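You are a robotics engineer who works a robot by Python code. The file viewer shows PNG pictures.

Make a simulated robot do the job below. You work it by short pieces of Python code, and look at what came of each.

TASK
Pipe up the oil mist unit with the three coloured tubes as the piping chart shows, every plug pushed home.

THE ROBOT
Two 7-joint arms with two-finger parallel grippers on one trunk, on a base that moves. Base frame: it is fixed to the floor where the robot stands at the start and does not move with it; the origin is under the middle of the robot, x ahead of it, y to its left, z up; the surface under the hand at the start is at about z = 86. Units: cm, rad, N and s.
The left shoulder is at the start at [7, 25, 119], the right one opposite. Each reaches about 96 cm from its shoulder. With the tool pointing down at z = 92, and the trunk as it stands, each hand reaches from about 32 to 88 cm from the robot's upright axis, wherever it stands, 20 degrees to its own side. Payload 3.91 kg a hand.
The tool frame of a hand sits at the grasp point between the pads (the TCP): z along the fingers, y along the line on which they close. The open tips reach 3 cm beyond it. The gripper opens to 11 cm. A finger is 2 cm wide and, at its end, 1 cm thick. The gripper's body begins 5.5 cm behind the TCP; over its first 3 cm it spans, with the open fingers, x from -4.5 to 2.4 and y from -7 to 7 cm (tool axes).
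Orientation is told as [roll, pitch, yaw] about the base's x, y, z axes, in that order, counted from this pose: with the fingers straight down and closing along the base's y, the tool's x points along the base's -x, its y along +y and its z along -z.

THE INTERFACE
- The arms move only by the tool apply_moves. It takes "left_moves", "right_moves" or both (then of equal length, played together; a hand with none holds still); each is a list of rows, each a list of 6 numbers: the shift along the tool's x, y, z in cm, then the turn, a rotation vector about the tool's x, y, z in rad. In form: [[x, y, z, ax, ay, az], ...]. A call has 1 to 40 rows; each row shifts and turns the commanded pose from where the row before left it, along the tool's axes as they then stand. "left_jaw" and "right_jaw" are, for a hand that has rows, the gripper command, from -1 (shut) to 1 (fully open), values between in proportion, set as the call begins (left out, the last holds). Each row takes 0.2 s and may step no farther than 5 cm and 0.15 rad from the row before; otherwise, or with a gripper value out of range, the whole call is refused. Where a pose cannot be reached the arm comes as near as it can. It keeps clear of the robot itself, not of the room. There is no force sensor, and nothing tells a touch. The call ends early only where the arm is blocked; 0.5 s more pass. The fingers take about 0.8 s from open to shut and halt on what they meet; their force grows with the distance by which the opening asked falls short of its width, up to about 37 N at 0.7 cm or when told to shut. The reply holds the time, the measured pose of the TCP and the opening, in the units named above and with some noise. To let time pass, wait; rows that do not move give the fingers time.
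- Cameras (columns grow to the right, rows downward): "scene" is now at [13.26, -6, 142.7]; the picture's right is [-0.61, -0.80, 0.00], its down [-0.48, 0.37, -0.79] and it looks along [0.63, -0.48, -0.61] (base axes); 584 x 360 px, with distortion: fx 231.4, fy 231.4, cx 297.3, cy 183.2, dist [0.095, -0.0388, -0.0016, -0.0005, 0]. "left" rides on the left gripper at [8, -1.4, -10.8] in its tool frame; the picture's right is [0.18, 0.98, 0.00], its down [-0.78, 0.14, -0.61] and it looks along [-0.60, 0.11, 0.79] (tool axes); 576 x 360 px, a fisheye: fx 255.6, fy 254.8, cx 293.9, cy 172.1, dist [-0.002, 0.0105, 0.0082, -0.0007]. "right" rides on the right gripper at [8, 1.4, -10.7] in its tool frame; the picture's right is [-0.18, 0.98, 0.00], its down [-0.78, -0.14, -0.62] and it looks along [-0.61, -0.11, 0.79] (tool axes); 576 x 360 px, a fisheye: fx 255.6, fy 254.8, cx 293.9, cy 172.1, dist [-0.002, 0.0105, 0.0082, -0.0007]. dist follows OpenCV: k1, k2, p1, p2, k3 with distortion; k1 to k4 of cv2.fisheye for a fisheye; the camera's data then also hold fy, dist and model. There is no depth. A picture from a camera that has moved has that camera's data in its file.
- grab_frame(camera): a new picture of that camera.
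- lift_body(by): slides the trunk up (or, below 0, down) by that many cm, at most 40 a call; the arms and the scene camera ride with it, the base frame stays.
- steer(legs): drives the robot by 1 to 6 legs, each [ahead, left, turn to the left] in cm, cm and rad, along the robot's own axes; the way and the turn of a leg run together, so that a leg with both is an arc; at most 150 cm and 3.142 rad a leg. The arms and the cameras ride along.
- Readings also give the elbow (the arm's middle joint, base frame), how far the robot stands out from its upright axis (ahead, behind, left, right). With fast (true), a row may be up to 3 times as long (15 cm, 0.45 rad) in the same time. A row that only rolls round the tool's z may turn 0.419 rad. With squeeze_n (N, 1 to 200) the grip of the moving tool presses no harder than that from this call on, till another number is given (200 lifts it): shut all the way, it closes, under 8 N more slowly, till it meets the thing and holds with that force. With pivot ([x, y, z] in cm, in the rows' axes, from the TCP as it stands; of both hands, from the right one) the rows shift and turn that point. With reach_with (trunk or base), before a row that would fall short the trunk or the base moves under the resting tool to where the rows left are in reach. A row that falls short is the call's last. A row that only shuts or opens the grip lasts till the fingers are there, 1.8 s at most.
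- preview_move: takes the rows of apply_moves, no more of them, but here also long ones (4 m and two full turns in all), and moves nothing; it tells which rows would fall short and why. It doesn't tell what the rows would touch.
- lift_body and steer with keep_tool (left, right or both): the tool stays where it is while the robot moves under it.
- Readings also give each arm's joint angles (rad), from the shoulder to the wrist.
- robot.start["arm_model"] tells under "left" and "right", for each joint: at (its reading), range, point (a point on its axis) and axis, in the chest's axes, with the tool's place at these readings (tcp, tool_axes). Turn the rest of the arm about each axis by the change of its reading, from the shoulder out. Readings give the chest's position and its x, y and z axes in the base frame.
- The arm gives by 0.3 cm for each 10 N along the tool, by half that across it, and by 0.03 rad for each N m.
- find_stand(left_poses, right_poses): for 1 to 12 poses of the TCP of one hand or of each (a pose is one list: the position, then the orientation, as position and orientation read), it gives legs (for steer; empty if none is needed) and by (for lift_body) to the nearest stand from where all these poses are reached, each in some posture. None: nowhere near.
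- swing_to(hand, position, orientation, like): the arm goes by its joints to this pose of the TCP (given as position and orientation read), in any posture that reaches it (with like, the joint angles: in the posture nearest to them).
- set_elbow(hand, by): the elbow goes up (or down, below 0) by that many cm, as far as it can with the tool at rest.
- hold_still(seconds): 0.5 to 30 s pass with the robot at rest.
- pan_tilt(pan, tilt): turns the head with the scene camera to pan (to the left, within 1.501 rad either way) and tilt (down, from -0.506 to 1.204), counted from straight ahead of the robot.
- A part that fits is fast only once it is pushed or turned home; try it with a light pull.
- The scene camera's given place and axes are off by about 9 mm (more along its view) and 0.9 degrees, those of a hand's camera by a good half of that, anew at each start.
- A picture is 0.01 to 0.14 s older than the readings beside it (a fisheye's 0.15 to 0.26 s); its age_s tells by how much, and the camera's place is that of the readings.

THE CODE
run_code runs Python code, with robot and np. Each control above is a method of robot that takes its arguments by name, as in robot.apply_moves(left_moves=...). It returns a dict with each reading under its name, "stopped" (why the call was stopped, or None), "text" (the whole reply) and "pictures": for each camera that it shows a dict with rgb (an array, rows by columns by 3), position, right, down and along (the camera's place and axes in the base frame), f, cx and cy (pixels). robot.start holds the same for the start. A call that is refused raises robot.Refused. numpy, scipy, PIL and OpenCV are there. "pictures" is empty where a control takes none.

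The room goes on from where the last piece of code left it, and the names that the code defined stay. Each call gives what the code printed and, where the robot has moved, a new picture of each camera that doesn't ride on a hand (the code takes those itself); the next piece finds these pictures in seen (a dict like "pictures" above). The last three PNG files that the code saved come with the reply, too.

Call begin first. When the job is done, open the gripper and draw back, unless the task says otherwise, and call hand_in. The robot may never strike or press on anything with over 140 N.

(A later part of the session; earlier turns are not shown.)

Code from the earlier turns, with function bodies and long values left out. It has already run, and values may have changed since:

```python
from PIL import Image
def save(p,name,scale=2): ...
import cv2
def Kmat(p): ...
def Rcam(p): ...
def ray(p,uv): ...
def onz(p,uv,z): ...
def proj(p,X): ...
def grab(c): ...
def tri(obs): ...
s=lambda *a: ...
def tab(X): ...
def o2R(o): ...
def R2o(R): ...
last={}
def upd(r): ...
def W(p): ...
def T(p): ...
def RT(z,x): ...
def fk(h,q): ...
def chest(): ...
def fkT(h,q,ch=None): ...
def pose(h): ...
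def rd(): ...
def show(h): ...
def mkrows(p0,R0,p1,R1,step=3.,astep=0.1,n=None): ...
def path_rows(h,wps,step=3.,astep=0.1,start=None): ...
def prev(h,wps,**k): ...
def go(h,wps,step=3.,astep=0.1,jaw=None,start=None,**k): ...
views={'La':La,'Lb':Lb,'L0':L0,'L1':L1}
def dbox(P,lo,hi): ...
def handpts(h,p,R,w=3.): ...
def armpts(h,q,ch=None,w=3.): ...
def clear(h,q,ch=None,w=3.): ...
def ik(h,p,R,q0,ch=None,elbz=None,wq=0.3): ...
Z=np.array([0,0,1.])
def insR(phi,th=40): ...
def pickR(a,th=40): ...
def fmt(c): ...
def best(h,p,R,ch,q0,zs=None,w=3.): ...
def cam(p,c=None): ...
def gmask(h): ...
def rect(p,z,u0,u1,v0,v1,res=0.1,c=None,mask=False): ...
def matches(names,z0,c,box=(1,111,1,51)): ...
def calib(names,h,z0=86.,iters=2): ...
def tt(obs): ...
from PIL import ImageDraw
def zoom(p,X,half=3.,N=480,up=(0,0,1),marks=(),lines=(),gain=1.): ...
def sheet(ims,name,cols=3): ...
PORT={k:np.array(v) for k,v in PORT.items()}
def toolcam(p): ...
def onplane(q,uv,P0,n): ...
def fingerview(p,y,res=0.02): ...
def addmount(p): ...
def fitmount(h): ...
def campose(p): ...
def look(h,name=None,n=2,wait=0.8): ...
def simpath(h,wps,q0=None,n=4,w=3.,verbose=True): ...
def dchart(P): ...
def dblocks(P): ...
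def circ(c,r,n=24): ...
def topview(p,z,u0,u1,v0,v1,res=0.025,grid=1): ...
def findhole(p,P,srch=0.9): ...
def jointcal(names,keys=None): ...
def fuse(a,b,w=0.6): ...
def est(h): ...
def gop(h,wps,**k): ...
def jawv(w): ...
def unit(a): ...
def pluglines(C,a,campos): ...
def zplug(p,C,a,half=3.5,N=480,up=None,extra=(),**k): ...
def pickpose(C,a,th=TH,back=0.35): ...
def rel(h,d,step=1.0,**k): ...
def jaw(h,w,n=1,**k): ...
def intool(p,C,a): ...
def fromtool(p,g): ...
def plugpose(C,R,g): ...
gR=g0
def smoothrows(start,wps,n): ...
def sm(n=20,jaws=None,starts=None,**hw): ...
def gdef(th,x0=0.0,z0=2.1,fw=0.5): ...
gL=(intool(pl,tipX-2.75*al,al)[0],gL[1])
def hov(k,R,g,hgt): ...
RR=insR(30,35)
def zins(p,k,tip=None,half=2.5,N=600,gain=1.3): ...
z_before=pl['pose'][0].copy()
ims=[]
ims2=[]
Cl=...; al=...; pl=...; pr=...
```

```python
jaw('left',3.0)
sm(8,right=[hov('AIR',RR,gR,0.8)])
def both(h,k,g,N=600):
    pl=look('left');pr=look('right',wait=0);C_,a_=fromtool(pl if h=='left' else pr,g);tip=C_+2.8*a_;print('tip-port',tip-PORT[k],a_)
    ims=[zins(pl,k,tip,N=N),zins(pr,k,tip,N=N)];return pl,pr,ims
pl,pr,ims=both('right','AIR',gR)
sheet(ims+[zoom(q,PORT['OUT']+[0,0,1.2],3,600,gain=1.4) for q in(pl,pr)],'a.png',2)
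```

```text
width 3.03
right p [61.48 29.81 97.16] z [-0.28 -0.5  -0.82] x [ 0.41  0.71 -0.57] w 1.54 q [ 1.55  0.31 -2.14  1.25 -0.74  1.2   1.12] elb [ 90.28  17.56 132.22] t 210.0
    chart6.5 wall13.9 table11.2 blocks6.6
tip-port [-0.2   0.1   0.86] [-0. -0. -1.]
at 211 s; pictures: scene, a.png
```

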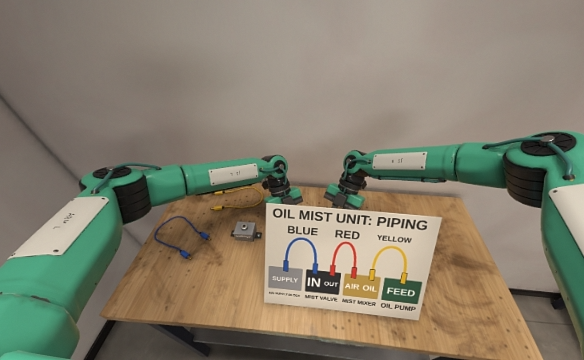

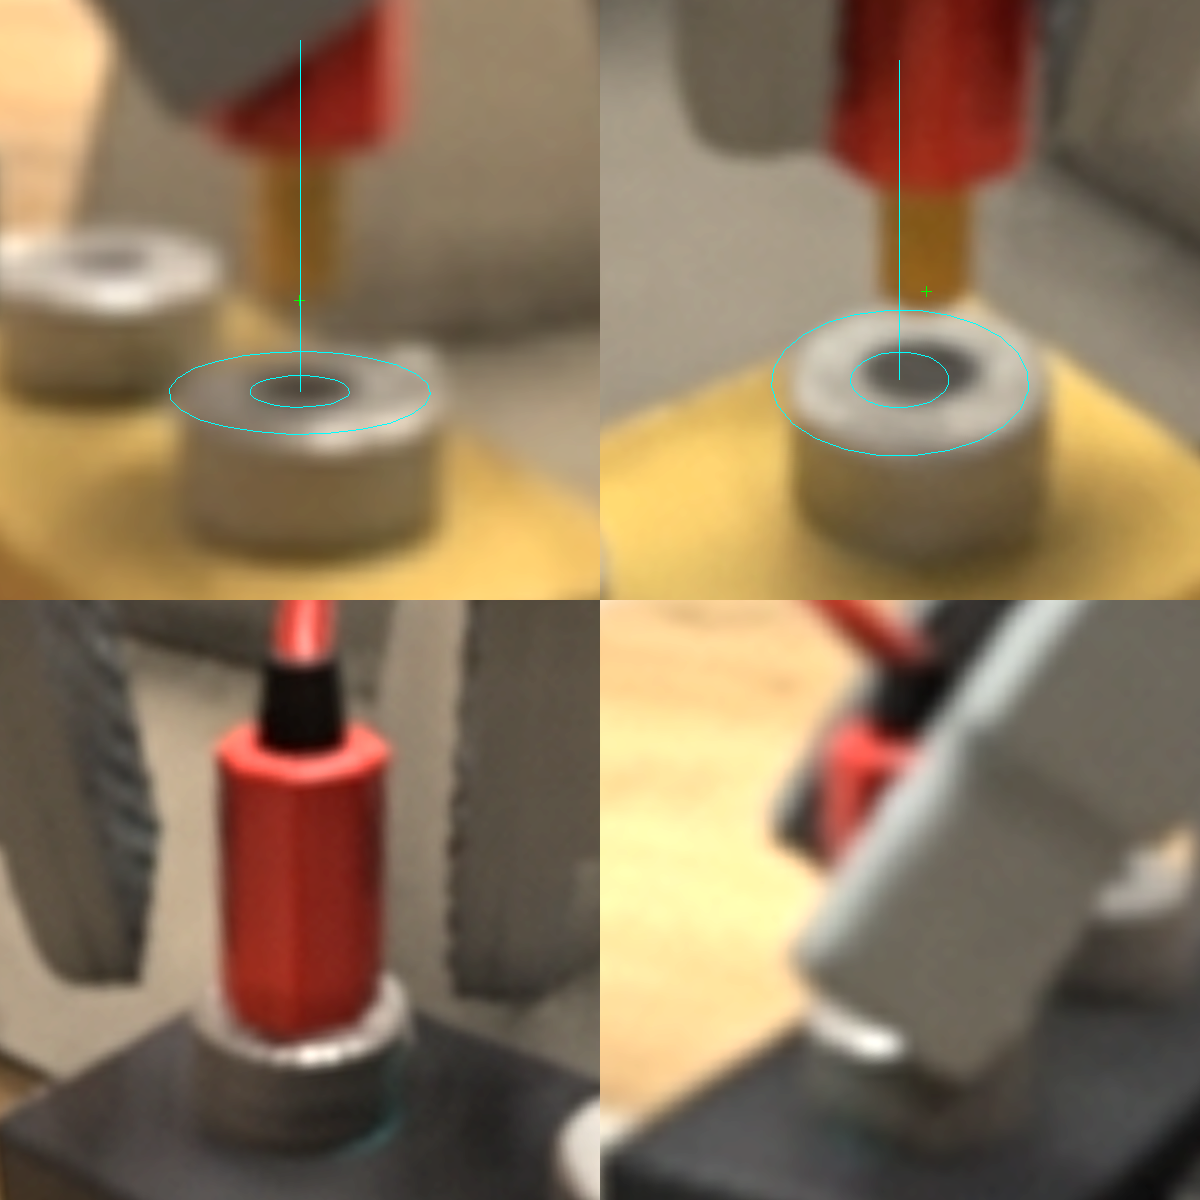

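```python
def corr(k,obs,pxcm=120.):
    A=[];b=[]
    for p,dx in obs:
        d=unit(PORT[k]-cam(p)['position']);A.append(unit(np.cross(d,Z))[:2]);b.append(dx/pxcm)
    v=np.linalg.solve(np.array(A),np.array(b));print('corr',v);return np.r_[v,0]
def pushseq(h,k,g,ds):
    ims=[];ims2=[]
    for d in ds:
        r=rel(h,[0,0,-d],step=0.2)
        pl=look('left');pr=look('right',wait=0);C_,a_=fromtool(pl if h=='left' else pr,g);print('   tip-port',C_+2.8*a_-PORT[k],a_)
        ims.append(zoom(pl,PORT[k]+[0,0,1.2],3,400,gain=1.4));ims2.append(zoom(pr,PORT[k]+[0,0,1.2],3,400,gain=1.4))
        if r['stopped']:break
    sheet(ims+ims2,'a.png',len(ims));return pl,pr
rel('right',corr('AIR',[(pl,15),(pr,-6)]))
pl,pr=pushseq('right','AIR',gR,[0.5,0.8])
```

```text
corr [-0.03 -0.13]
right p [61.55 29.76 97.27] z [-0.28 -0.5  -0.82] x [ 0.41  0.71 -0.57] w 1.54 q [ 1.55  0.31 -2.14  1.26 -0.74  1.2   1.12] elb [ 90.28  17.56 132.22] t 211.2
right p [61.43 29.68 96.59] z [-0.28 -0.5  -0.82] x [ 0.41  0.71 -0.57] w 1.54 q [ 1.54  0.31 -2.15  1.25 -0.74  1.2   1.12] elb [ 90.59  17.94 131.87] t 212.2
   tip-port [-0.03 -0.1   0.2 ] [ 0. -0. -1.]
right p [61.5  29.85 95.97] z [-0.29 -0.5  -0.82] x [ 0.41  0.71 -0.58] w 1.54 q [ 1.52  0.3  -2.15  1.23 -0.75  1.2   1.11] elb [ 90.34  17.39 131.56] t 213.9
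   tip-port [-0.25 -0.03 -0.44] [-0.   -0.01 -1.  ]
at 215 s; pictures: scene, a.png
```

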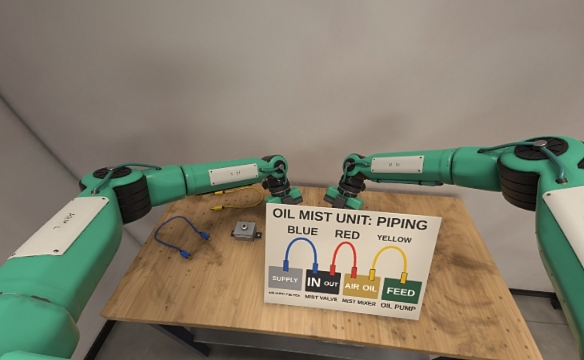

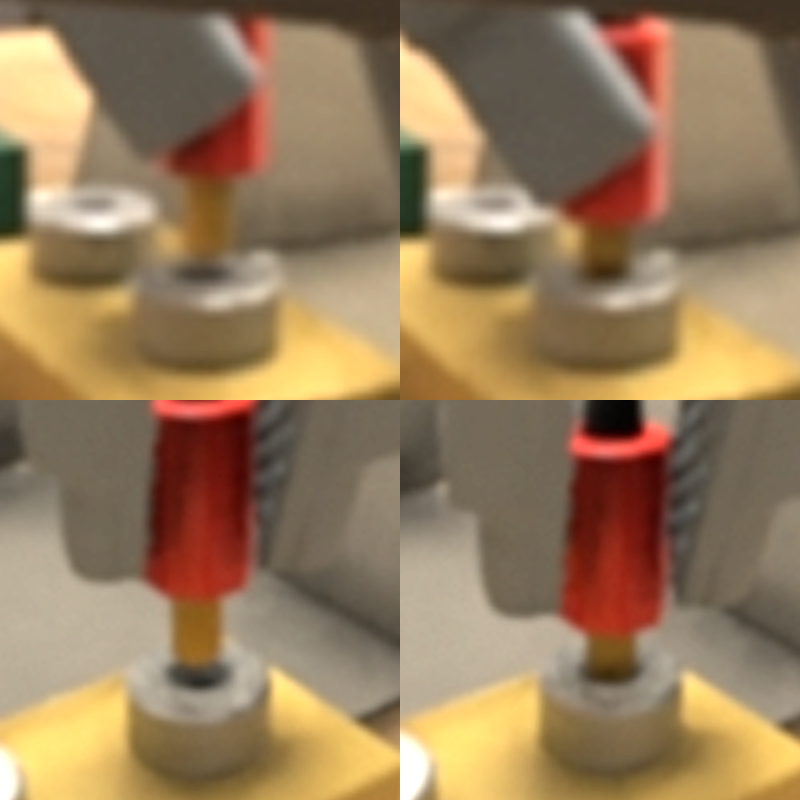

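```python
def face(p,u0,u1,v=25.85,z0=85.5,z1=91.5,res=0.02):
    q=cam(p);UU,ZZ=np.meshgrid(np.arange(u0,u1,res),np.arange(z1,z0,-res))
    uv=proj(q,np.c_[UU.ravel(),np.full(UU.size,v),ZZ.ravel()]).astype(np.float32).reshape(*UU.shape,2)
    return Image.fromarray(cv2.remap(p['rgb'],uv[...,0],uv[...,1],cv2.INTER_CUBIC))
cand=[n for n in views if 'hand' in views[n] and cam(views[n])['position'][1]<25];print(cand,[cam(views[n])['position'] for n in cand])
sheet([face(views[n],57,69) for n in('Ra0','Ra1','Lh')]+[face(views['Lh'],40,52)],'a.png',2)
```

```text
['L0', 'L1', 'Lh', 'Li', 'Ra0', 'Ra1'] [array([  9.26,  -5.02, 130.2 ]), array([  9.22,  -4.86, 155.08]), array([ 23.08,  16.24, 114.38]), array([ 25.05,  22.6 , 115.41]), array([ 98.19,  14.16, 132.88]), array([ 95.12,  16.95, 117.89])]
at 215 s; pictures: a.png
```

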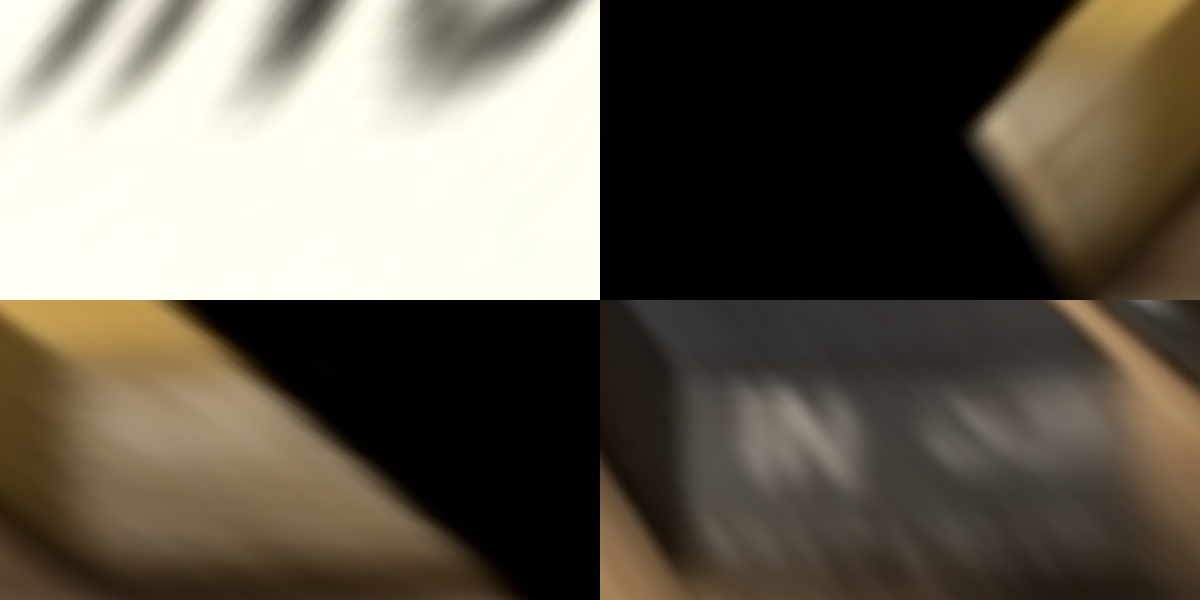

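```python
pL,RLc=est('left')
def camto(h,cpos,R):
    t=toolcam(views['Lj' if h=='left' else 'Ra5'])['position'];return np.array(cpos,float)-R@t
Rv=RT([0.72,0.2,-0.66],[0,0,1])
pv_=camto('left',[35.5,18.5,110.5],Rv);print(pv_)
wl=[(pL-RLc[:,2]*5,RLc),([33,33,106],RLc),([28,26,104],RT([0.4,0,-0.9],[0.5,1,0])),(pv_+[-7,0,3],Rv),(pv_,Rv)]
simpath('left',wl,w=3);prev('left',wl)
```

```text
[38.9  18.31 97.19]
 sim [45.9  31.38 98.86] [ 1.28  0.44 -1.6   1.24 -1.17  1.45  1.33] chart7.2 wall12.6 table12.6 blocks8.0 -err-0.0
 sim [ 33.  33. 106.] [ 1.37  0.66 -1.57  1.28 -1.12  1.62  1.21] chart13.6 wall11.0 table19.7 blocks15.2 -err-0.0
 sim [ 28.  26. 104.] [ 1.24  1.07 -1.48  1.85 -1.46  1.13  0.27] chart10.8 wall21.3 table17.0 blocks12.8 -err-0.0
 sim [ 31.9   18.31 100.19] [ 0.93  1.24 -1.46  2.06 -1.35  0.53 -0.86] chart9.7 wall33.8 table13.8 blocks10.4 -err-0.0
 sim [38.9  18.31 97.19] [ 0.93  1.07 -1.53  2.05 -1.68  0.47 -0.54] chart3.0 wall33.8 table10.8 blocks7.9 -err-0.0
 worst chart3.0 wall11.0 table9.7 blocks5.1 -err-0.0
13 every row is in reach
at 215 s; pictures: scene
```

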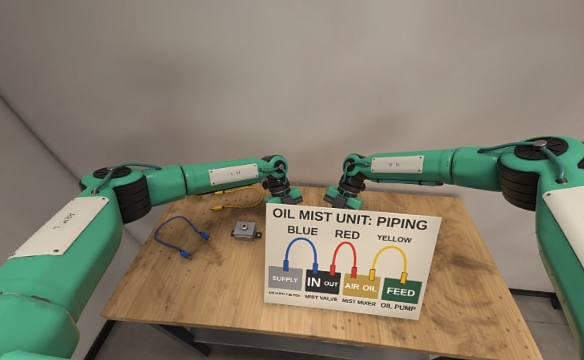

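```python
sm(10,left=wl[:1]);pl=look('left');save(pl,'c.png',2)
sm(30,left=wl[1:4])
if clear('left',last['left_joint angles'])['chart']>7:
    sm(10,left=[(pv_+[-1,0,0.5],Rv)])
pl=look('left','Lq0',n=8);save(pl,'b.png',2)
sheet([face(pl,57,69),face(pl,40,52),zoom(pl,[63,26,89],5,600).crop((0,150,600,450))],'a.png',2)
```

```text
left p [45.86 31.51 98.78] z [ 0.33 -0.47 -0.82] x [-0.47  0.67 -0.57] w 3.03 q [ 1.28  0.45 -1.6   1.26 -1.18  1.45  1.34] elb [ 14.26  14.5  123.54] t 217.0
    chart6.9 wall12.9 table12.8 blocks8.2
Traceback (most recent call last):
  File "code49", line 3, in <module>
    sm(30,left=wl[1:4])
    ~~^^^^^^^^^^^^^^^^^
  File "code33", line 16, in sm
    r=upd(robot.apply_moves(**a))
          ~~~~~~~~~~~~~~~~~^^^^^
Refused: row 12 steps farther than a row can; nothing moved
at 218 s; pictures: scene, c.png
```

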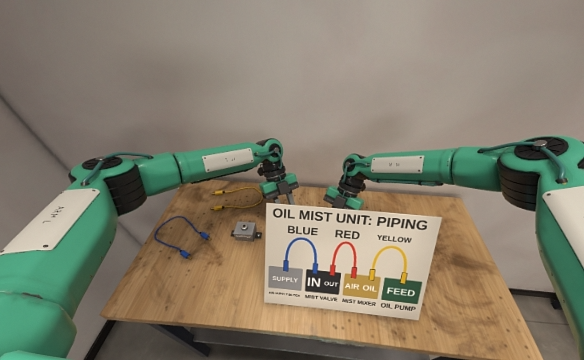

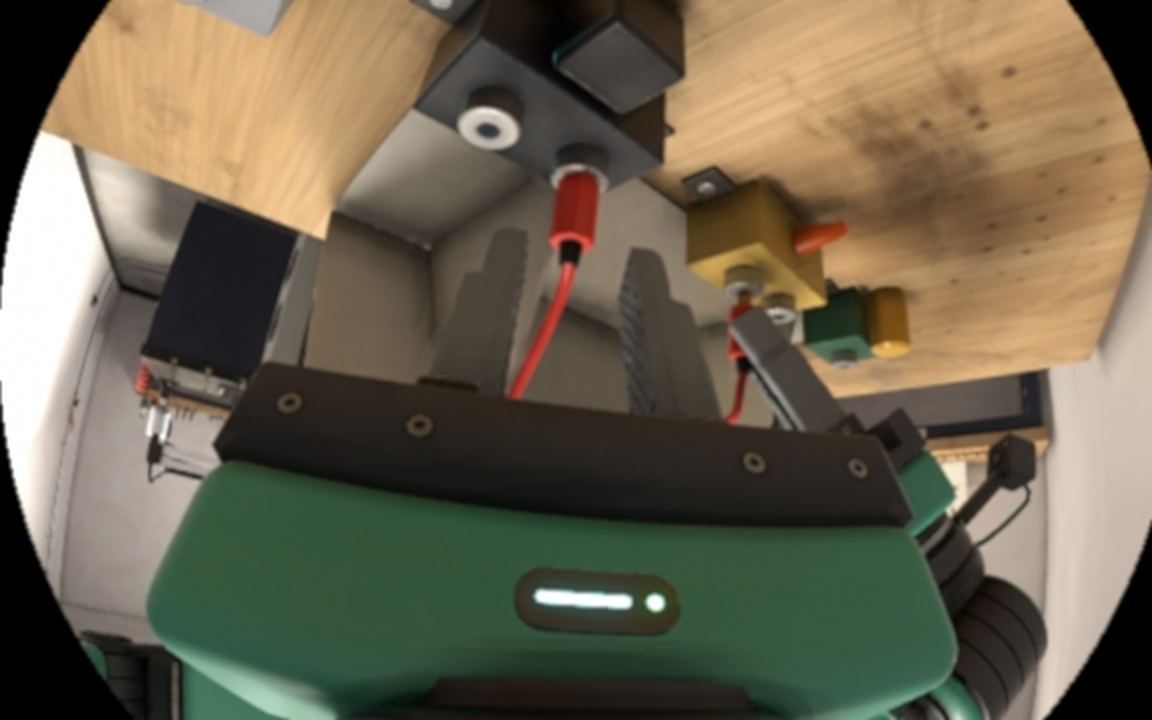

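```python
def sm(n=20,jaws=None,starts=None,**hw):
    st={h:(starts or {}).get(h) or est(h) for h in hw}
    while True:
        a={h+'_moves':smoothrows(st[h],w,n) for h,w in hw.items()}
        if all(np.linalg.norm(np.array(v)[:,:3],axis=1).max()<4.5 and np.linalg.norm(np.array(v)[:,3:],axis=1).max()<0.14 for v in a.values()):break
        n+=2
    if n>40: print('NOT MOVED: needs',n,'rows');return None
    pv=robot.preview_move(**a)
    if 'short' in pv['text']: print('NOT MOVED',pv['text']);return None
    for h,w in (jaws or {}).items():a[h+'_jaw']=jawv(w)
    r=upd(robot.apply_moves(**a))
    if r['stopped']:print(r['text'])
    for h in hw:show(h);print('   ',fmt(clear(h,last[h+'_joint angles'],w=last[h+'_width'])))
    return r
ok=sm(12,left=[([43,34.5,101],RLc),wl[1]]) and sm(30,left=wl[2:4])
if ok and clear('left',last['left_joint angles'])['chart']>7:
    sm(10,left=[(pv_+[-1,0,0.5],Rv)])
pl=look('left','Lq0',n=8);save(pl,'b.png',2)
sheet([face(pl,57,69),face(pl,40,52),zoom(pl,[63,26,89],5,600).crop((0,150,600,450))],'a.png',2)
```

```text
left p [ 33.    32.95 106.06] z [ 0.33 -0.47 -0.82] x [-0.47  0.67 -0.57] w 3.03 q [ 1.37  0.67 -1.56  1.31 -1.13  1.62  1.22] elb [  6.47  11.01 127.67] t 220.5
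    chart13.5 wall11.2 table20.1 blocks15.5
left p [ 31.88  18.44 100.24] z [ 0.72  0.19 -0.66] x [0.64 0.18 0.75] w 3.03 q [ 0.93  1.24 -1.46  2.06 -1.34  0.53 -0.88] elb [ -7.21  -9.08 125.52] t 228.0
    chart9.8 wall34.0 table13.8 blocks10.6
left p [37.85 18.2  97.65] z [ 0.72  0.21 -0.66] x [0.63 0.18 0.75] w 3.03 q [ 0.92  1.11 -1.51  2.07 -1.66  0.47 -0.57] elb [ -4.98  -5.36 122.27] t 230.3
    chart3.9 wall34.2 table11.5 blocks8.7
at 231 s; pictures: scene, b.png, a.png
```

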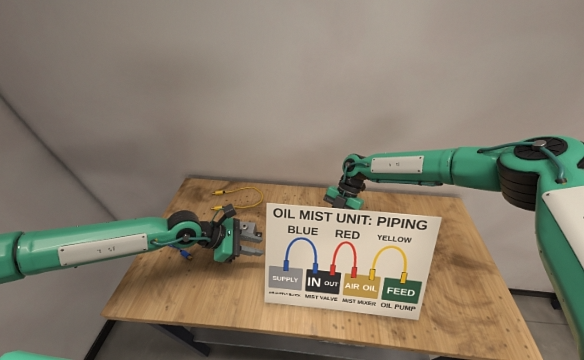

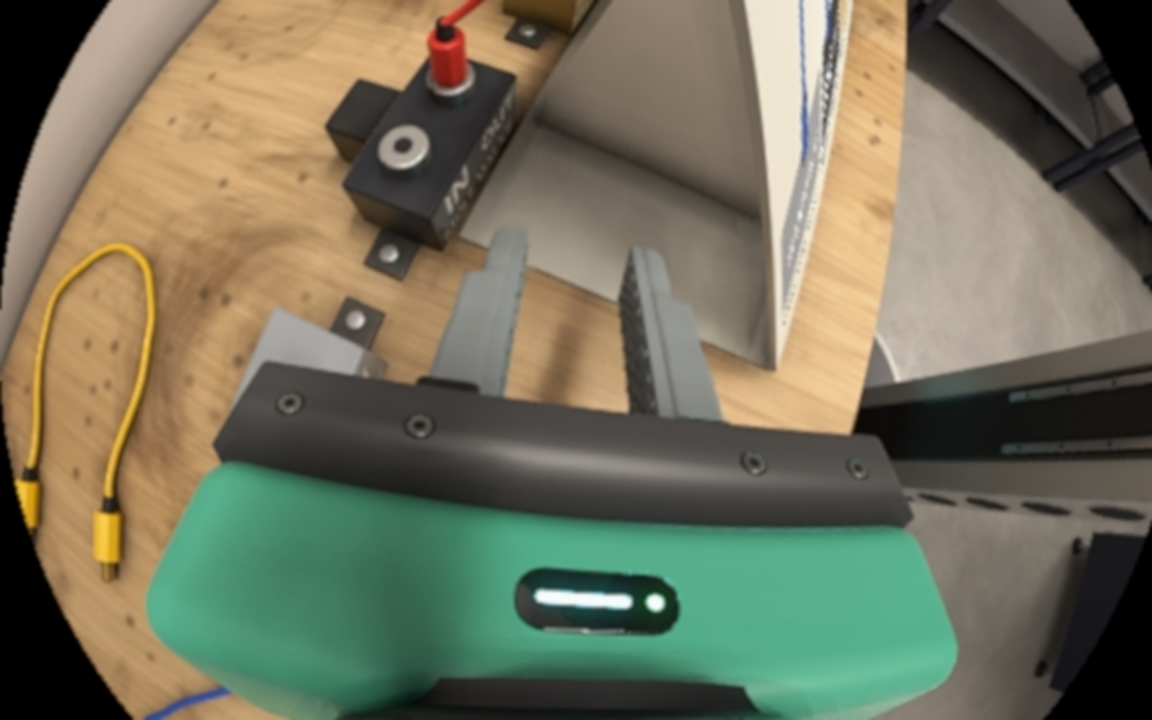

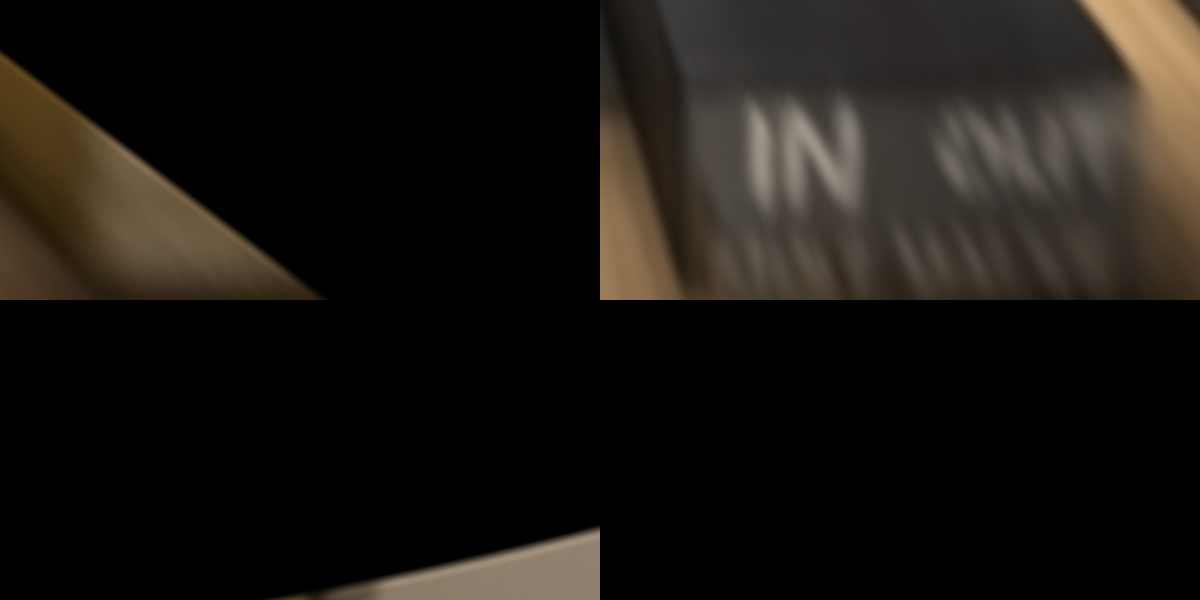

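```python
Rv2=RT([0.55,0.0,-0.83],[0,-1,0])
pv2=camto('left',[35.5,18.6,112],Rv2);print(pv2)
wl=[([31,19,102],Rv),([32,25,104],Rv2),(pv2,Rv2)]
q=simpath('left',wl,w=3);prev('left',wl)
Rv3=RT([0.9,0.25,-0.42],[0,0,1]);pv3=camto('left',[33,17.8,111],Rv3);print(pv3)
wl3=[(pv3,Rv3)];q=simpath('left',wl3,w=3);prev('left',wl3)
```

```text
[ 40.79  26.44 102.03]
 sim [ 31.  19. 102.] [ 0.95  1.26 -1.43  2.06 -1.31  0.57 -0.88] chart10.6 wall33.1 table15.6 blocks11.8 -err-0.0
 sim [ 32.  25. 104.] [ 1.07  1.04 -1.32  1.87 -1.41  1.06 -2.47] chart8.1 wall27.8 table16.5 blocks11.9 -err-0.0
 sim [ 40.79  26.44 102.03] [ 1.08  0.85 -1.37  1.83 -1.55  1.02 -2.3 ] chart1.6 wall26.4 table14.5 blocks10.4 -err-0.0
 worst chart1.6 wall26.4 table12.5 blocks9.4 -err-0.0
10 every row is in reach
[40.06 18.62 99.25]
 sim [40.06 18.62 99.25] [ 0.68  1.07 -1.29  2.01 -1.06  0.34 -1.23] chart1.8 wall33.9 table11.6 blocks7.6 -err-0.0
 worst chart1.8 wall33.9 table11.6 blocks7.6 -err-0.0
1 every row is in reach
at 231 s; pictures: scene
```

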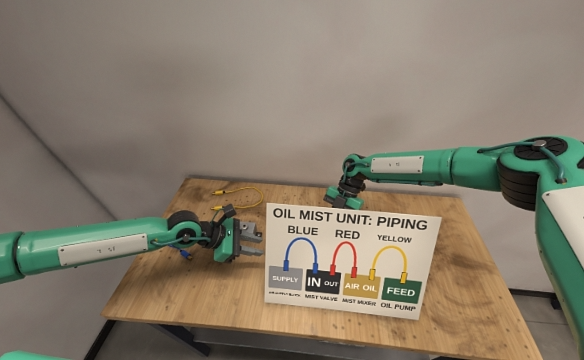

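```python
Rv3=RT([0.85,0.3,-0.45],[0,0,1]);pv3=camto('left',[32,17.6,111],Rv3);print(pv3)
wl3=[(pv3,Rv3)];q=simpath('left',wl3,w=3)
sm(10,left=wl3)
pl=look('left','Lq1',n=16);save(pl,'b.png',2)
from PIL import ImageOps
f=face(pl,57,69);a_=np.array(f).astype(float)[...,2];lo,hi=np.percentile(a_[80:260,120:480],[1,99.5])
sheet([f,Image.fromarray(np.clip((a_-lo)/(hi-lo)*255,0,255).astype(np.uint8)).convert('RGB')],'a.png',2)
```

```text
[38.54 18.74 98.97]
 sim [38.54 18.74 98.97] [ 0.72  1.12 -1.35  2.03 -1.18  0.28 -1.08] chart3.2 wall34.2 table11.6 blocks7.9 -err-0.0
 worst chart3.2 wall34.2 table11.6 blocks7.9 -err-0.0
left p [38.37 18.84 99.03] z [ 0.84  0.29 -0.45] x [0.42 0.15 0.89] w 3.03 q [ 0.71  1.13 -1.34  2.04 -1.19  0.29 -1.07] elb [ -5.49  -8.45 120.33] t 233.6
    chart3.3 wall34.5 table11.9 blocks8.3
at 234 s; pictures: scene, b.png, a.png
```

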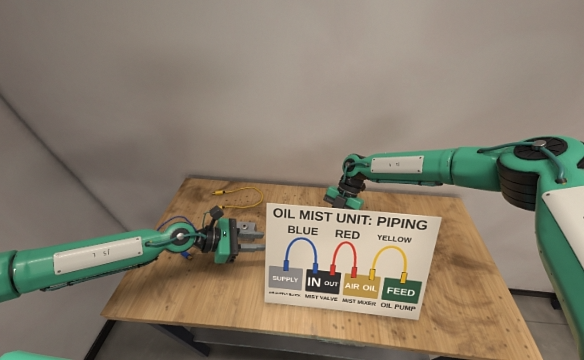

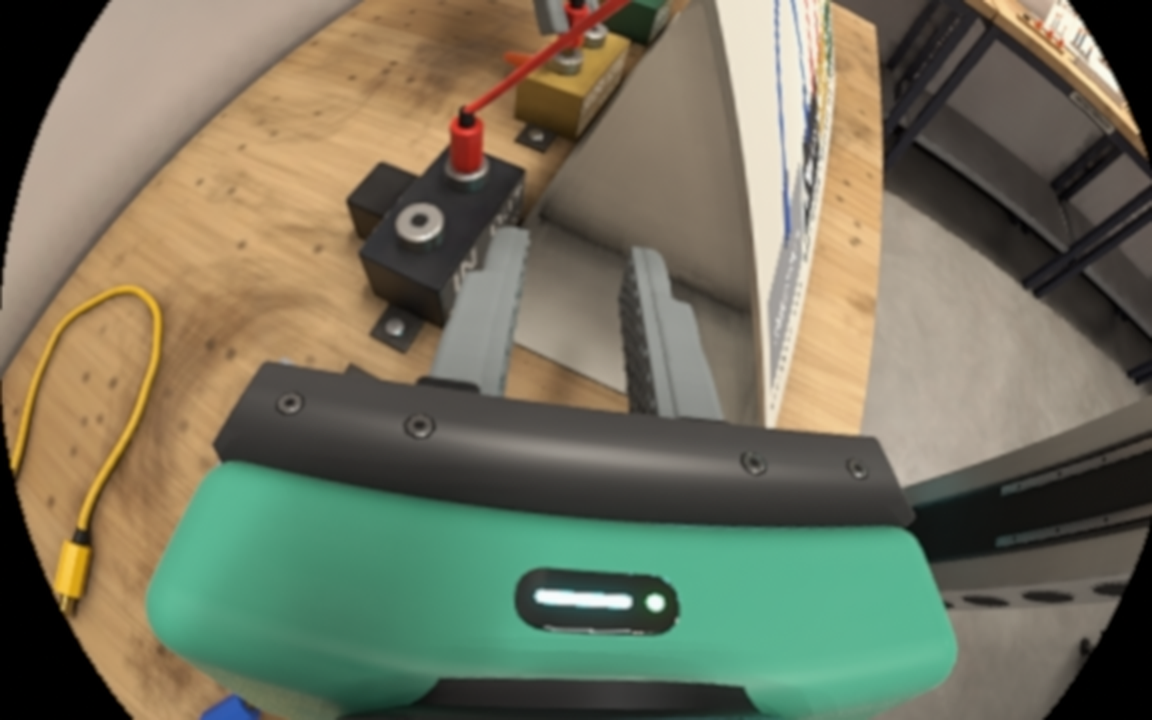

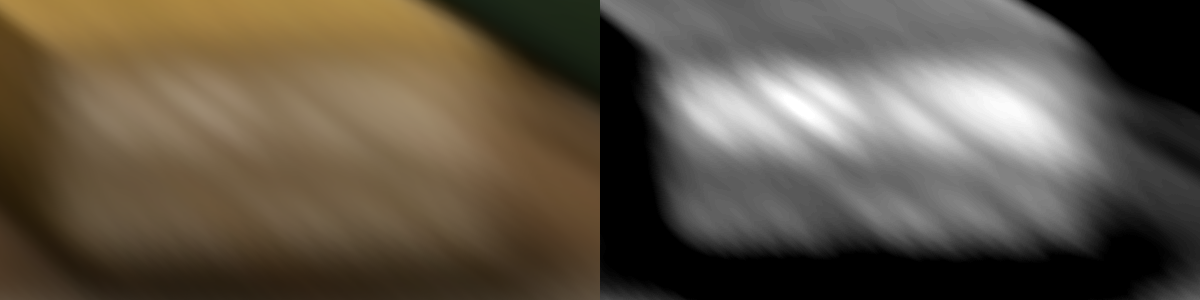

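```python
from PIL import ImageFont
import glob
fs=[f for f in glob.glob('/usr/share/fonts/**/*.ttf',recursive=True) if 'Bold' in f];print(fs[:5])
def word(t):
    try: font=ImageFont.truetype([f for f in fs if 'LiberationSans-Bold.' in f or 'DejaVuSans-Bold.' in f][0],120);sw=0
    except Exception: font=ImageFont.load_default(120);sw=4
    im=Image.new('L',(500,220));ImageDraw.Draw(im).text((20,20),t,255,font=font,stroke_width=sw,stroke_fill=255);return im.crop(im.getbbox())
q=cam(pl);c0=proj(q,[63,25.85,88.5])[0].astype(int);ss=6
xs=(np.arange(-30*ss,30*ss)+.5)/ss-.5+c0[0];ys=(np.arange(-30*ss,30*ss)+.5)/ss-.5+c0[1];XX,YY=np.meshgrid(xs,ys)
Pf=onplane(q,np.c_[XX.ravel(),YY.ravel()],[0,25.85,0],[0,1,0])
def simlabel(ws,zc=89.35,hh=1.55,wd=3.3,du=0,sig=0.85):
    tex=Image.new('L',(600,300))
    for w_,uc in zip(ws,(60.7+du,65.1+du)):
        im=word(w_).resize((int(wd*50),int(hh*50)));tex.paste(im,(int((uc-wd/2-57)*50),int((91.5-zc-hh/2)*50)))
    a=cv2.remap(np.array(tex).astype(np.float32),((Pf[:,0]-57)*50).reshape(XX.shape).astype(np.float32),((91.5-Pf[:,2])*50).reshape(XX.shape).astype(np.float32),cv2.INTER_LINEAR)
    a=cv2.resize(cv2.GaussianBlur(a,(0,0),sig*ss),(60,60),interpolation=cv2.INTER_AREA);full=np.zeros((360,576),np.float32);full[c0[1]-30:c0[1]+30,c0[0]-30:c0[0]+30]=a
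    p_=dict(pl);p_['rgb']=np.repeat(np.clip(full*1.6,0,255).astype(np.uint8)[...,None],3,2);return face(p_,57,69)
obs=np.array(f).astype(np.float32)[...,2];hp=lambda a:a-cv2.GaussianBlur(a,(0,0),30)
ims=[]
for ws in(('AIR','OIL'),('OIL','AIR')):
    sc=[]
    for hh in(1.3,1.6,1.9):
        for wd in(3.0,3.4,3.8):
            im=simlabel(ws,hh=hh,wd=wd);r_=cv2.matchTemplate(hp(np.array(im)[...,0].astype(np.float32))[40:200,60:500],hp(obs)[75:165,110:450],cv2.TM_CCOEFF_NORMED);sc.append((r_.max(),hh,wd))
    b=max(sc);print(ws,b);ims.append(simlabel(ws,hh=b[1],wd=b[2]))
sheet(ims+[Image.fromarray(np.clip((a_-lo)/(hi-lo)*255,0,255).astype(np.uint8)).convert('RGB')],'a.png',1)
```

```text
[]
('AIR', 'OIL') (np.float32(0.82071036), 1.3, 3.4)
('OIL', 'AIR') (np.float32(0.63879615), 1.3, 3.0)
at 234 s; pictures: a.png
```

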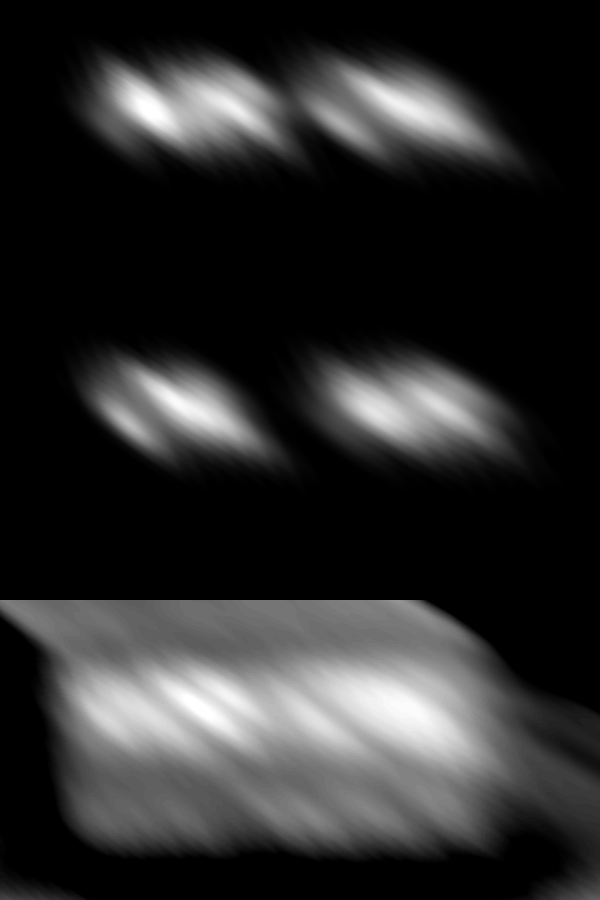

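```python
sm(10,left=[([30,19,103],Rv3)])
pl,pr=pushseq('right','AIR',gR,[0.8,0.45,0.3])
```

```text
left p [ 29.96  18.95 102.92] z [ 0.84  0.3  -0.45] x [0.42 0.15 0.89] w 3.03 q [ 0.56  1.31 -1.09  2.04 -0.84  0.46 -1.38] elb [ -8.42 -13.81 124.56] t 236.5
    chart11.6 wall34.4 table15.9 blocks13.1
right p [61.54 29.81 95.52] z [-0.29 -0.5  -0.82] x [ 0.41  0.71 -0.57] w 1.54 q [ 1.51  0.3  -2.15  1.22 -0.75  1.19  1.1 ] elb [ 90.13  17.86 131.12] t 237.6
   tip-port [-0.11  0.03 -1.04] [-0.  0. -1.]
right p [61.46 29.7  95.12] z [-0.29 -0.51 -0.81] x [ 0.4   0.71 -0.58] w 1.54 q [ 1.5   0.29 -2.14  1.2  -0.75  1.2   1.09] elb [ 89.98  17.64 130.79] t 239.4
   tip-port [-0.05  0.01 -1.46] [-0. -0. -1.]
right p [61.48 29.87 94.98] z [-0.29 -0.5  -0.82] x [ 0.4   0.71 -0.58] w 1.54 q [ 1.5   0.29 -2.14  1.2  -0.75  1.2   1.08] elb [ 89.83  17.61 130.5 ] t 240.7
   tip-port [-0.21 -0.01 -1.4 ] [-0.01 -0.01 -1.  ]
at 242 s; pictures: scene, a.png
```

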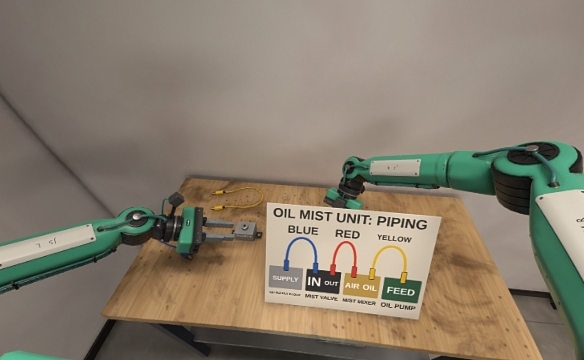

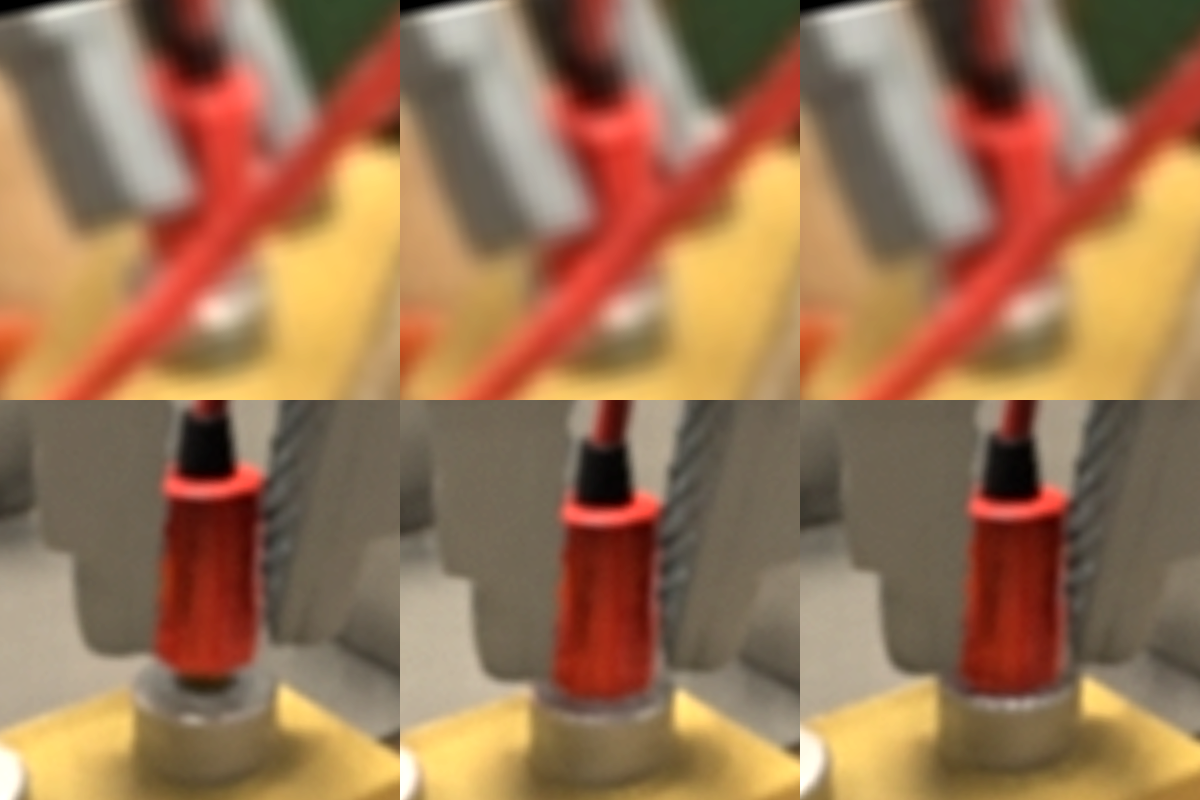

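```python
pl,pr=pushseq('right','AIR',gR,[0.15,-0.7,-0.3])
rel('right',[0,0,-0.3],step=0.3)
jaw('right',3.0);p1=look('right')
pR,RRc=est('right')
sm(10,right=[(pR-RRc[:,2]*4,RRc)]);p2=look('right')
sheet([zoom(q,PORT['AIR']+[0,0,1.2],3,600,gain=1.4) for q in(p1,p2)],'b.png');save(p2,'c.png',2)
```

```text
right p [61.48 29.87 94.98] z [-0.29 -0.51 -0.81] x [ 0.4   0.71 -0.58] w 1.54 q [ 1.5   0.29 -2.14  1.2  -0.75  1.2   1.08] elb [ 90.07  17.78 130.38] t 241.8
   tip-port [-0.21 -0.01 -1.4 ] [-0.01 -0.01 -1.  ]
right p [61.47 29.85 94.99] z [-0.28 -0.5  -0.82] x [ 0.41  0.71 -0.57] w 1.54 q [ 1.5   0.3  -2.15  1.21 -0.75  1.19  1.09] elb [ 89.94  17.71 130.68] t 243.5
   tip-port [-0.03  0.02 -1.57] [ 0.  0. -1.]
right p [61.46 29.82 95.01] z [-0.28 -0.49 -0.82] x [ 0.41  0.71 -0.57] w 1.54 q [ 1.51  0.3  -2.15  1.23 -0.76  1.18  1.1 ] elb [ 90.05  17.52 130.98] t 244.9
   tip-port [-0.07 -0.07 -1.43] [ 0.    0.01 -1.  ]
right p [61.47 29.81 95.01] z [-0.29 -0.49 -0.82] x [ 0.41  0.71 -0.57] w 1.54 q [ 1.51  0.3  -2.15  1.22 -0.76  1.18  1.1 ] elb [ 89.87  17.84 130.92] t 246.2
width 3.06
right p [62.65 31.76 98.19] z [-0.28 -0.49 -0.82] x [ 0.41  0.71 -0.57] w 3.06 q [ 1.55  0.31 -2.13  1.19 -0.74  1.25  1.09] elb [ 90.57  17.65 132.3 ] t 250.0
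    chart7.6 wall12.1 table12.3 blocks7.7
at 251 s; pictures: scene, a.png, b.png, c.png
```

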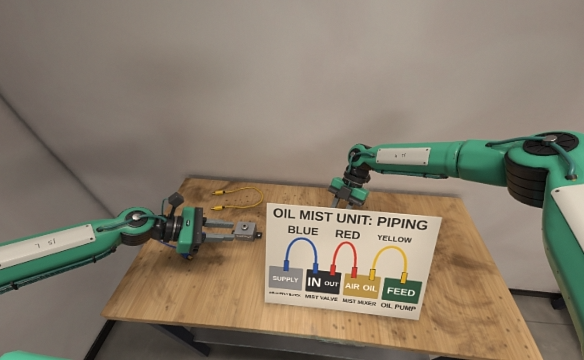

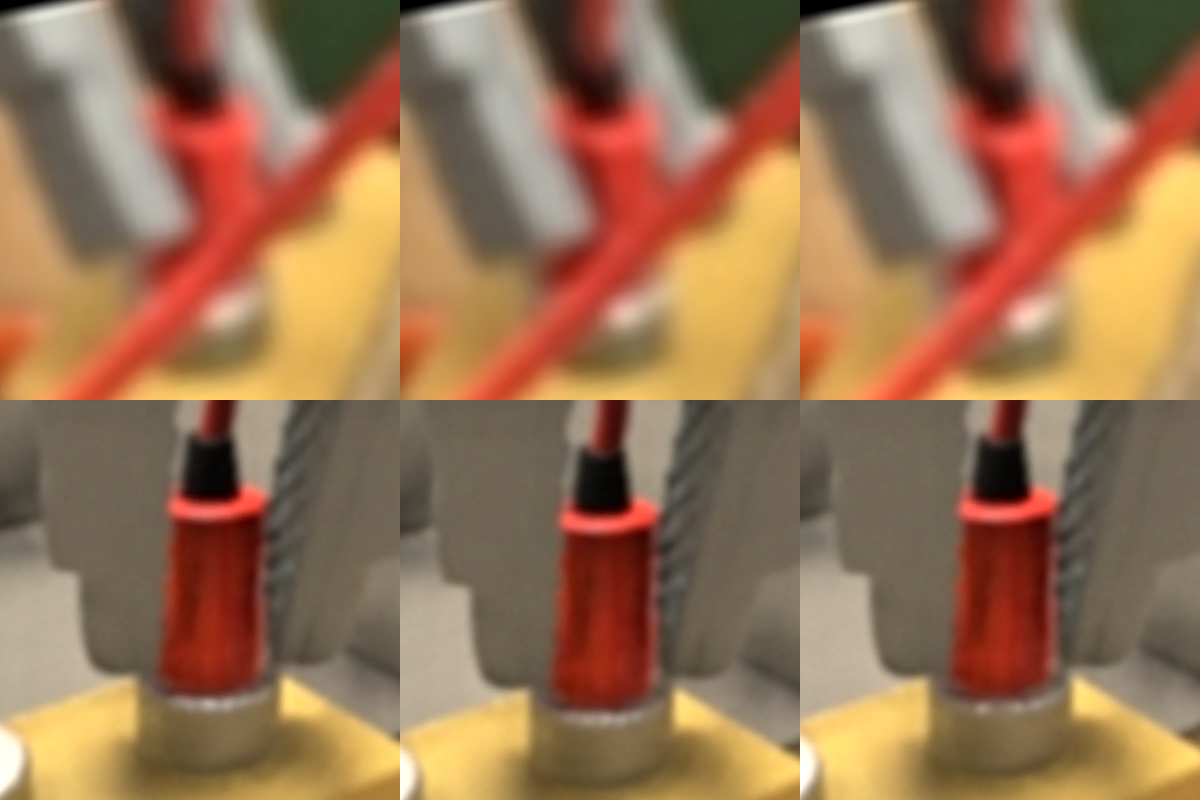

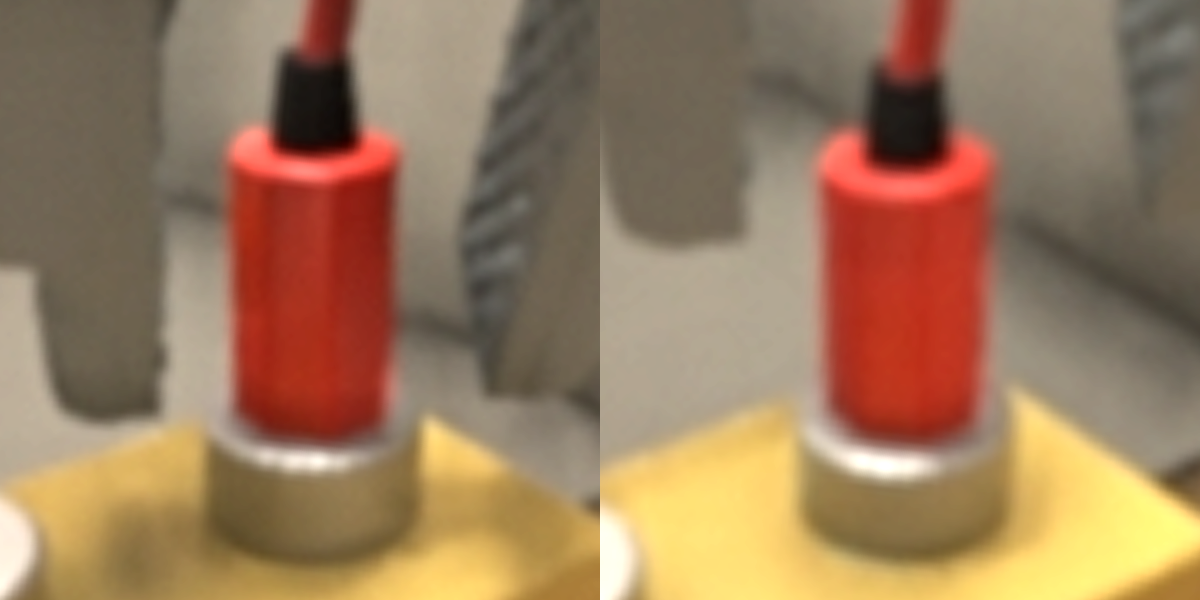

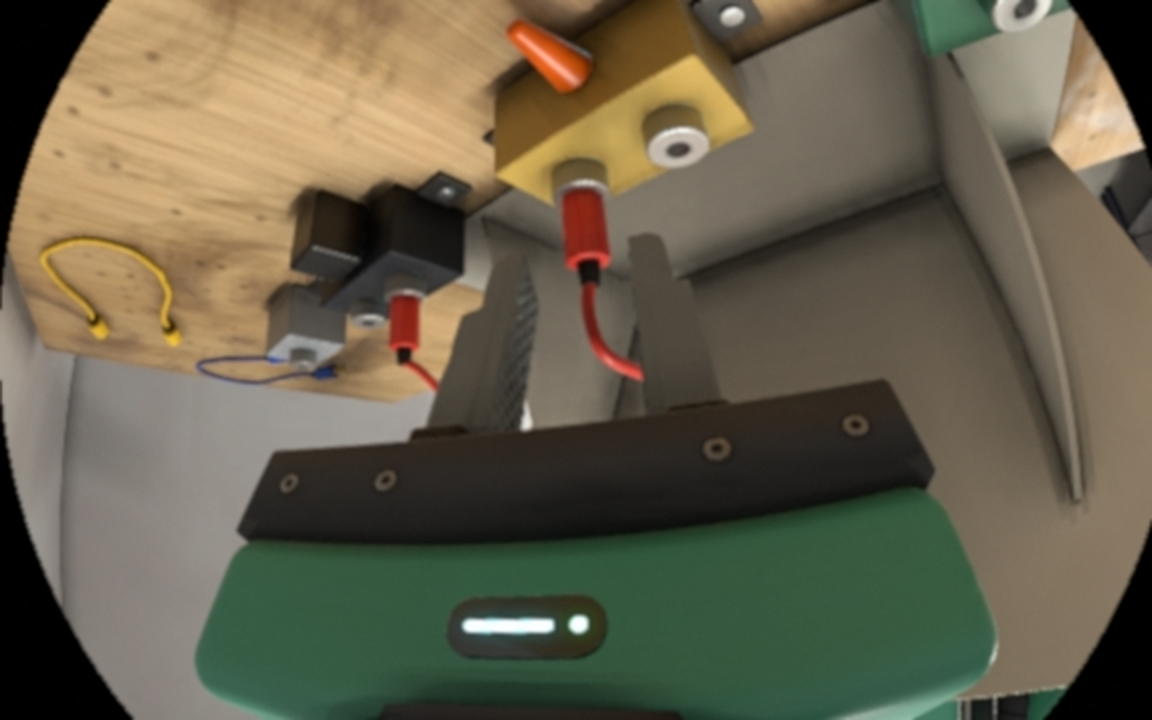

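```python
wr=[([66,35,103],RRc),([90,35,112],insR(45,35))]
simpath('right',wr);sm(22,right=wr)
sheet([topview(views[n],86.84,12,24,34,49) for n in('Lg','Lk','Lq0')],'a.png',3)
```

```text
sim [ 66.  35. 103.] [ 1.6   0.34 -2.11  1.1  -0.72  1.39  1.02] chart9.0 wall8.4 table16.7 blocks12.6 -err-0.0
 sim [ 90.  35. 112.] [ 1.77  0.77 -2.16  1.17 -0.71  1.55  0.98] chart12.3 wall10.1 table25.7 blocks22.7 -err-0.0
 worst chart7.8 wall8.4 table13.4 blocks8.8 -err-0.0
right p [ 90.02  35.09 111.97] z [-0.41 -0.41 -0.82] x [ 0.58  0.58 -0.58] w 3.06 q [ 1.77  0.78 -2.15  1.19 -0.72  1.54  0.99] elb [106.67   8.55 139.79] t 255.4
    chart11.8 wall10.6 table26.0 blocks22.8
at 255 s; pictures: scene, a.png
```

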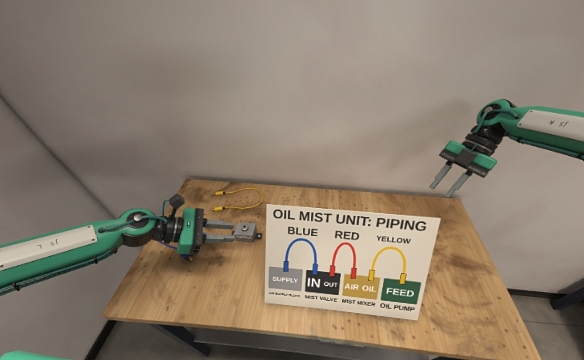

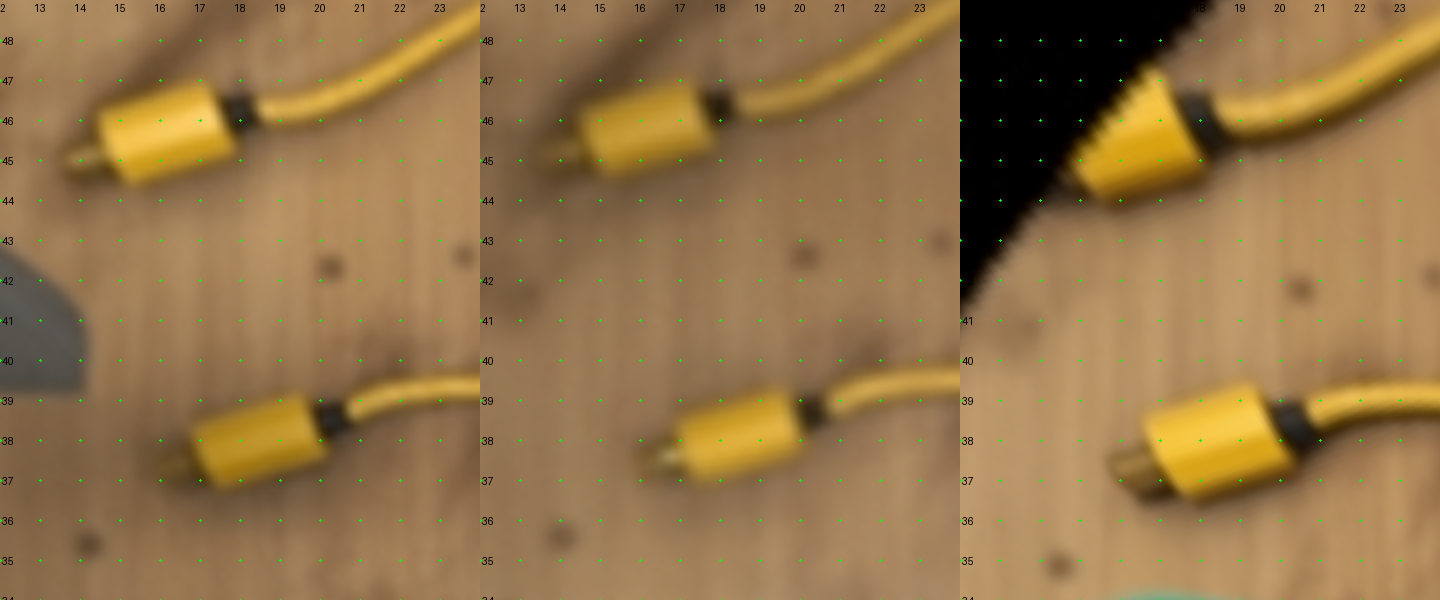

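```python
C=np.array([18.5,38.0,86.84]);a=unit([-0.96,-0.28,0])
pp,Rp=pickpose(C,a)
wl=[([24,24,108],RT([0,0,-1],[0.8,0.6,0])),([22,34,108],RT([0,0,-1],[-0.5,0.86,0])),([20,37,104],pickR(a,80)),(pp+[0,0,6],Rp),(pp,Rp)]
q=simpath('left',wl,w=3.6);prev('left',wl)
b=best('left',pp,Rp,chest(),q);print(b)
```

```text
sim [ 24.  24. 108.] [ 1.23  1.04 -1.37  1.97 -1.76  1.55 -0.02] chart13.1 wall25.3 table21.9 blocks18.0 -err-0.0
 sim [ 22.  34. 108.] [ 1.23  0.89 -1.29  1.62 -1.78  1.59  1.22] chart16.6 wall14.9 table21.9 blocks18.4 -err-0.0
 sim [ 20.  37. 104.] [ 1.19  0.78 -1.29  1.44 -1.95  1.68  2.48] chart17.6 wall12.6 table17.9 blocks15.8 -err-0.0
 sim [20.4  38.55 94.63] [ 1.18  0.36 -1.67  0.93 -2.31  1.95  2.48] chart12.1 wall9.3 table8.1 blocks5.2 -err-0.0
 sim [20.4  38.55 88.63] [ 1.11  0.27 -1.69  0.73 -2.33  1.83  2.46] chart11.1 wall9.3 table2.1 blocks2.7 -err-0.0
 worst chart11.1 wall9.3 table2.1 blocks2.7 -err-0.0
18 every row is in reach
(np.float64(9.313326470928734), array([ 1.33,  0.16, -2.41,  0.73, -1.65,  1.59,  2.57]), {'chart': np.float64(9.469757522987496), 'wall': np.float64(9.313326470928734), 'table': np.float64(2.105940728577289), 'blocks': np.float64(2.650430271878767)}, array([ 24.57,  17.09, 123.84]))
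at 255 s; pictures: scene
```

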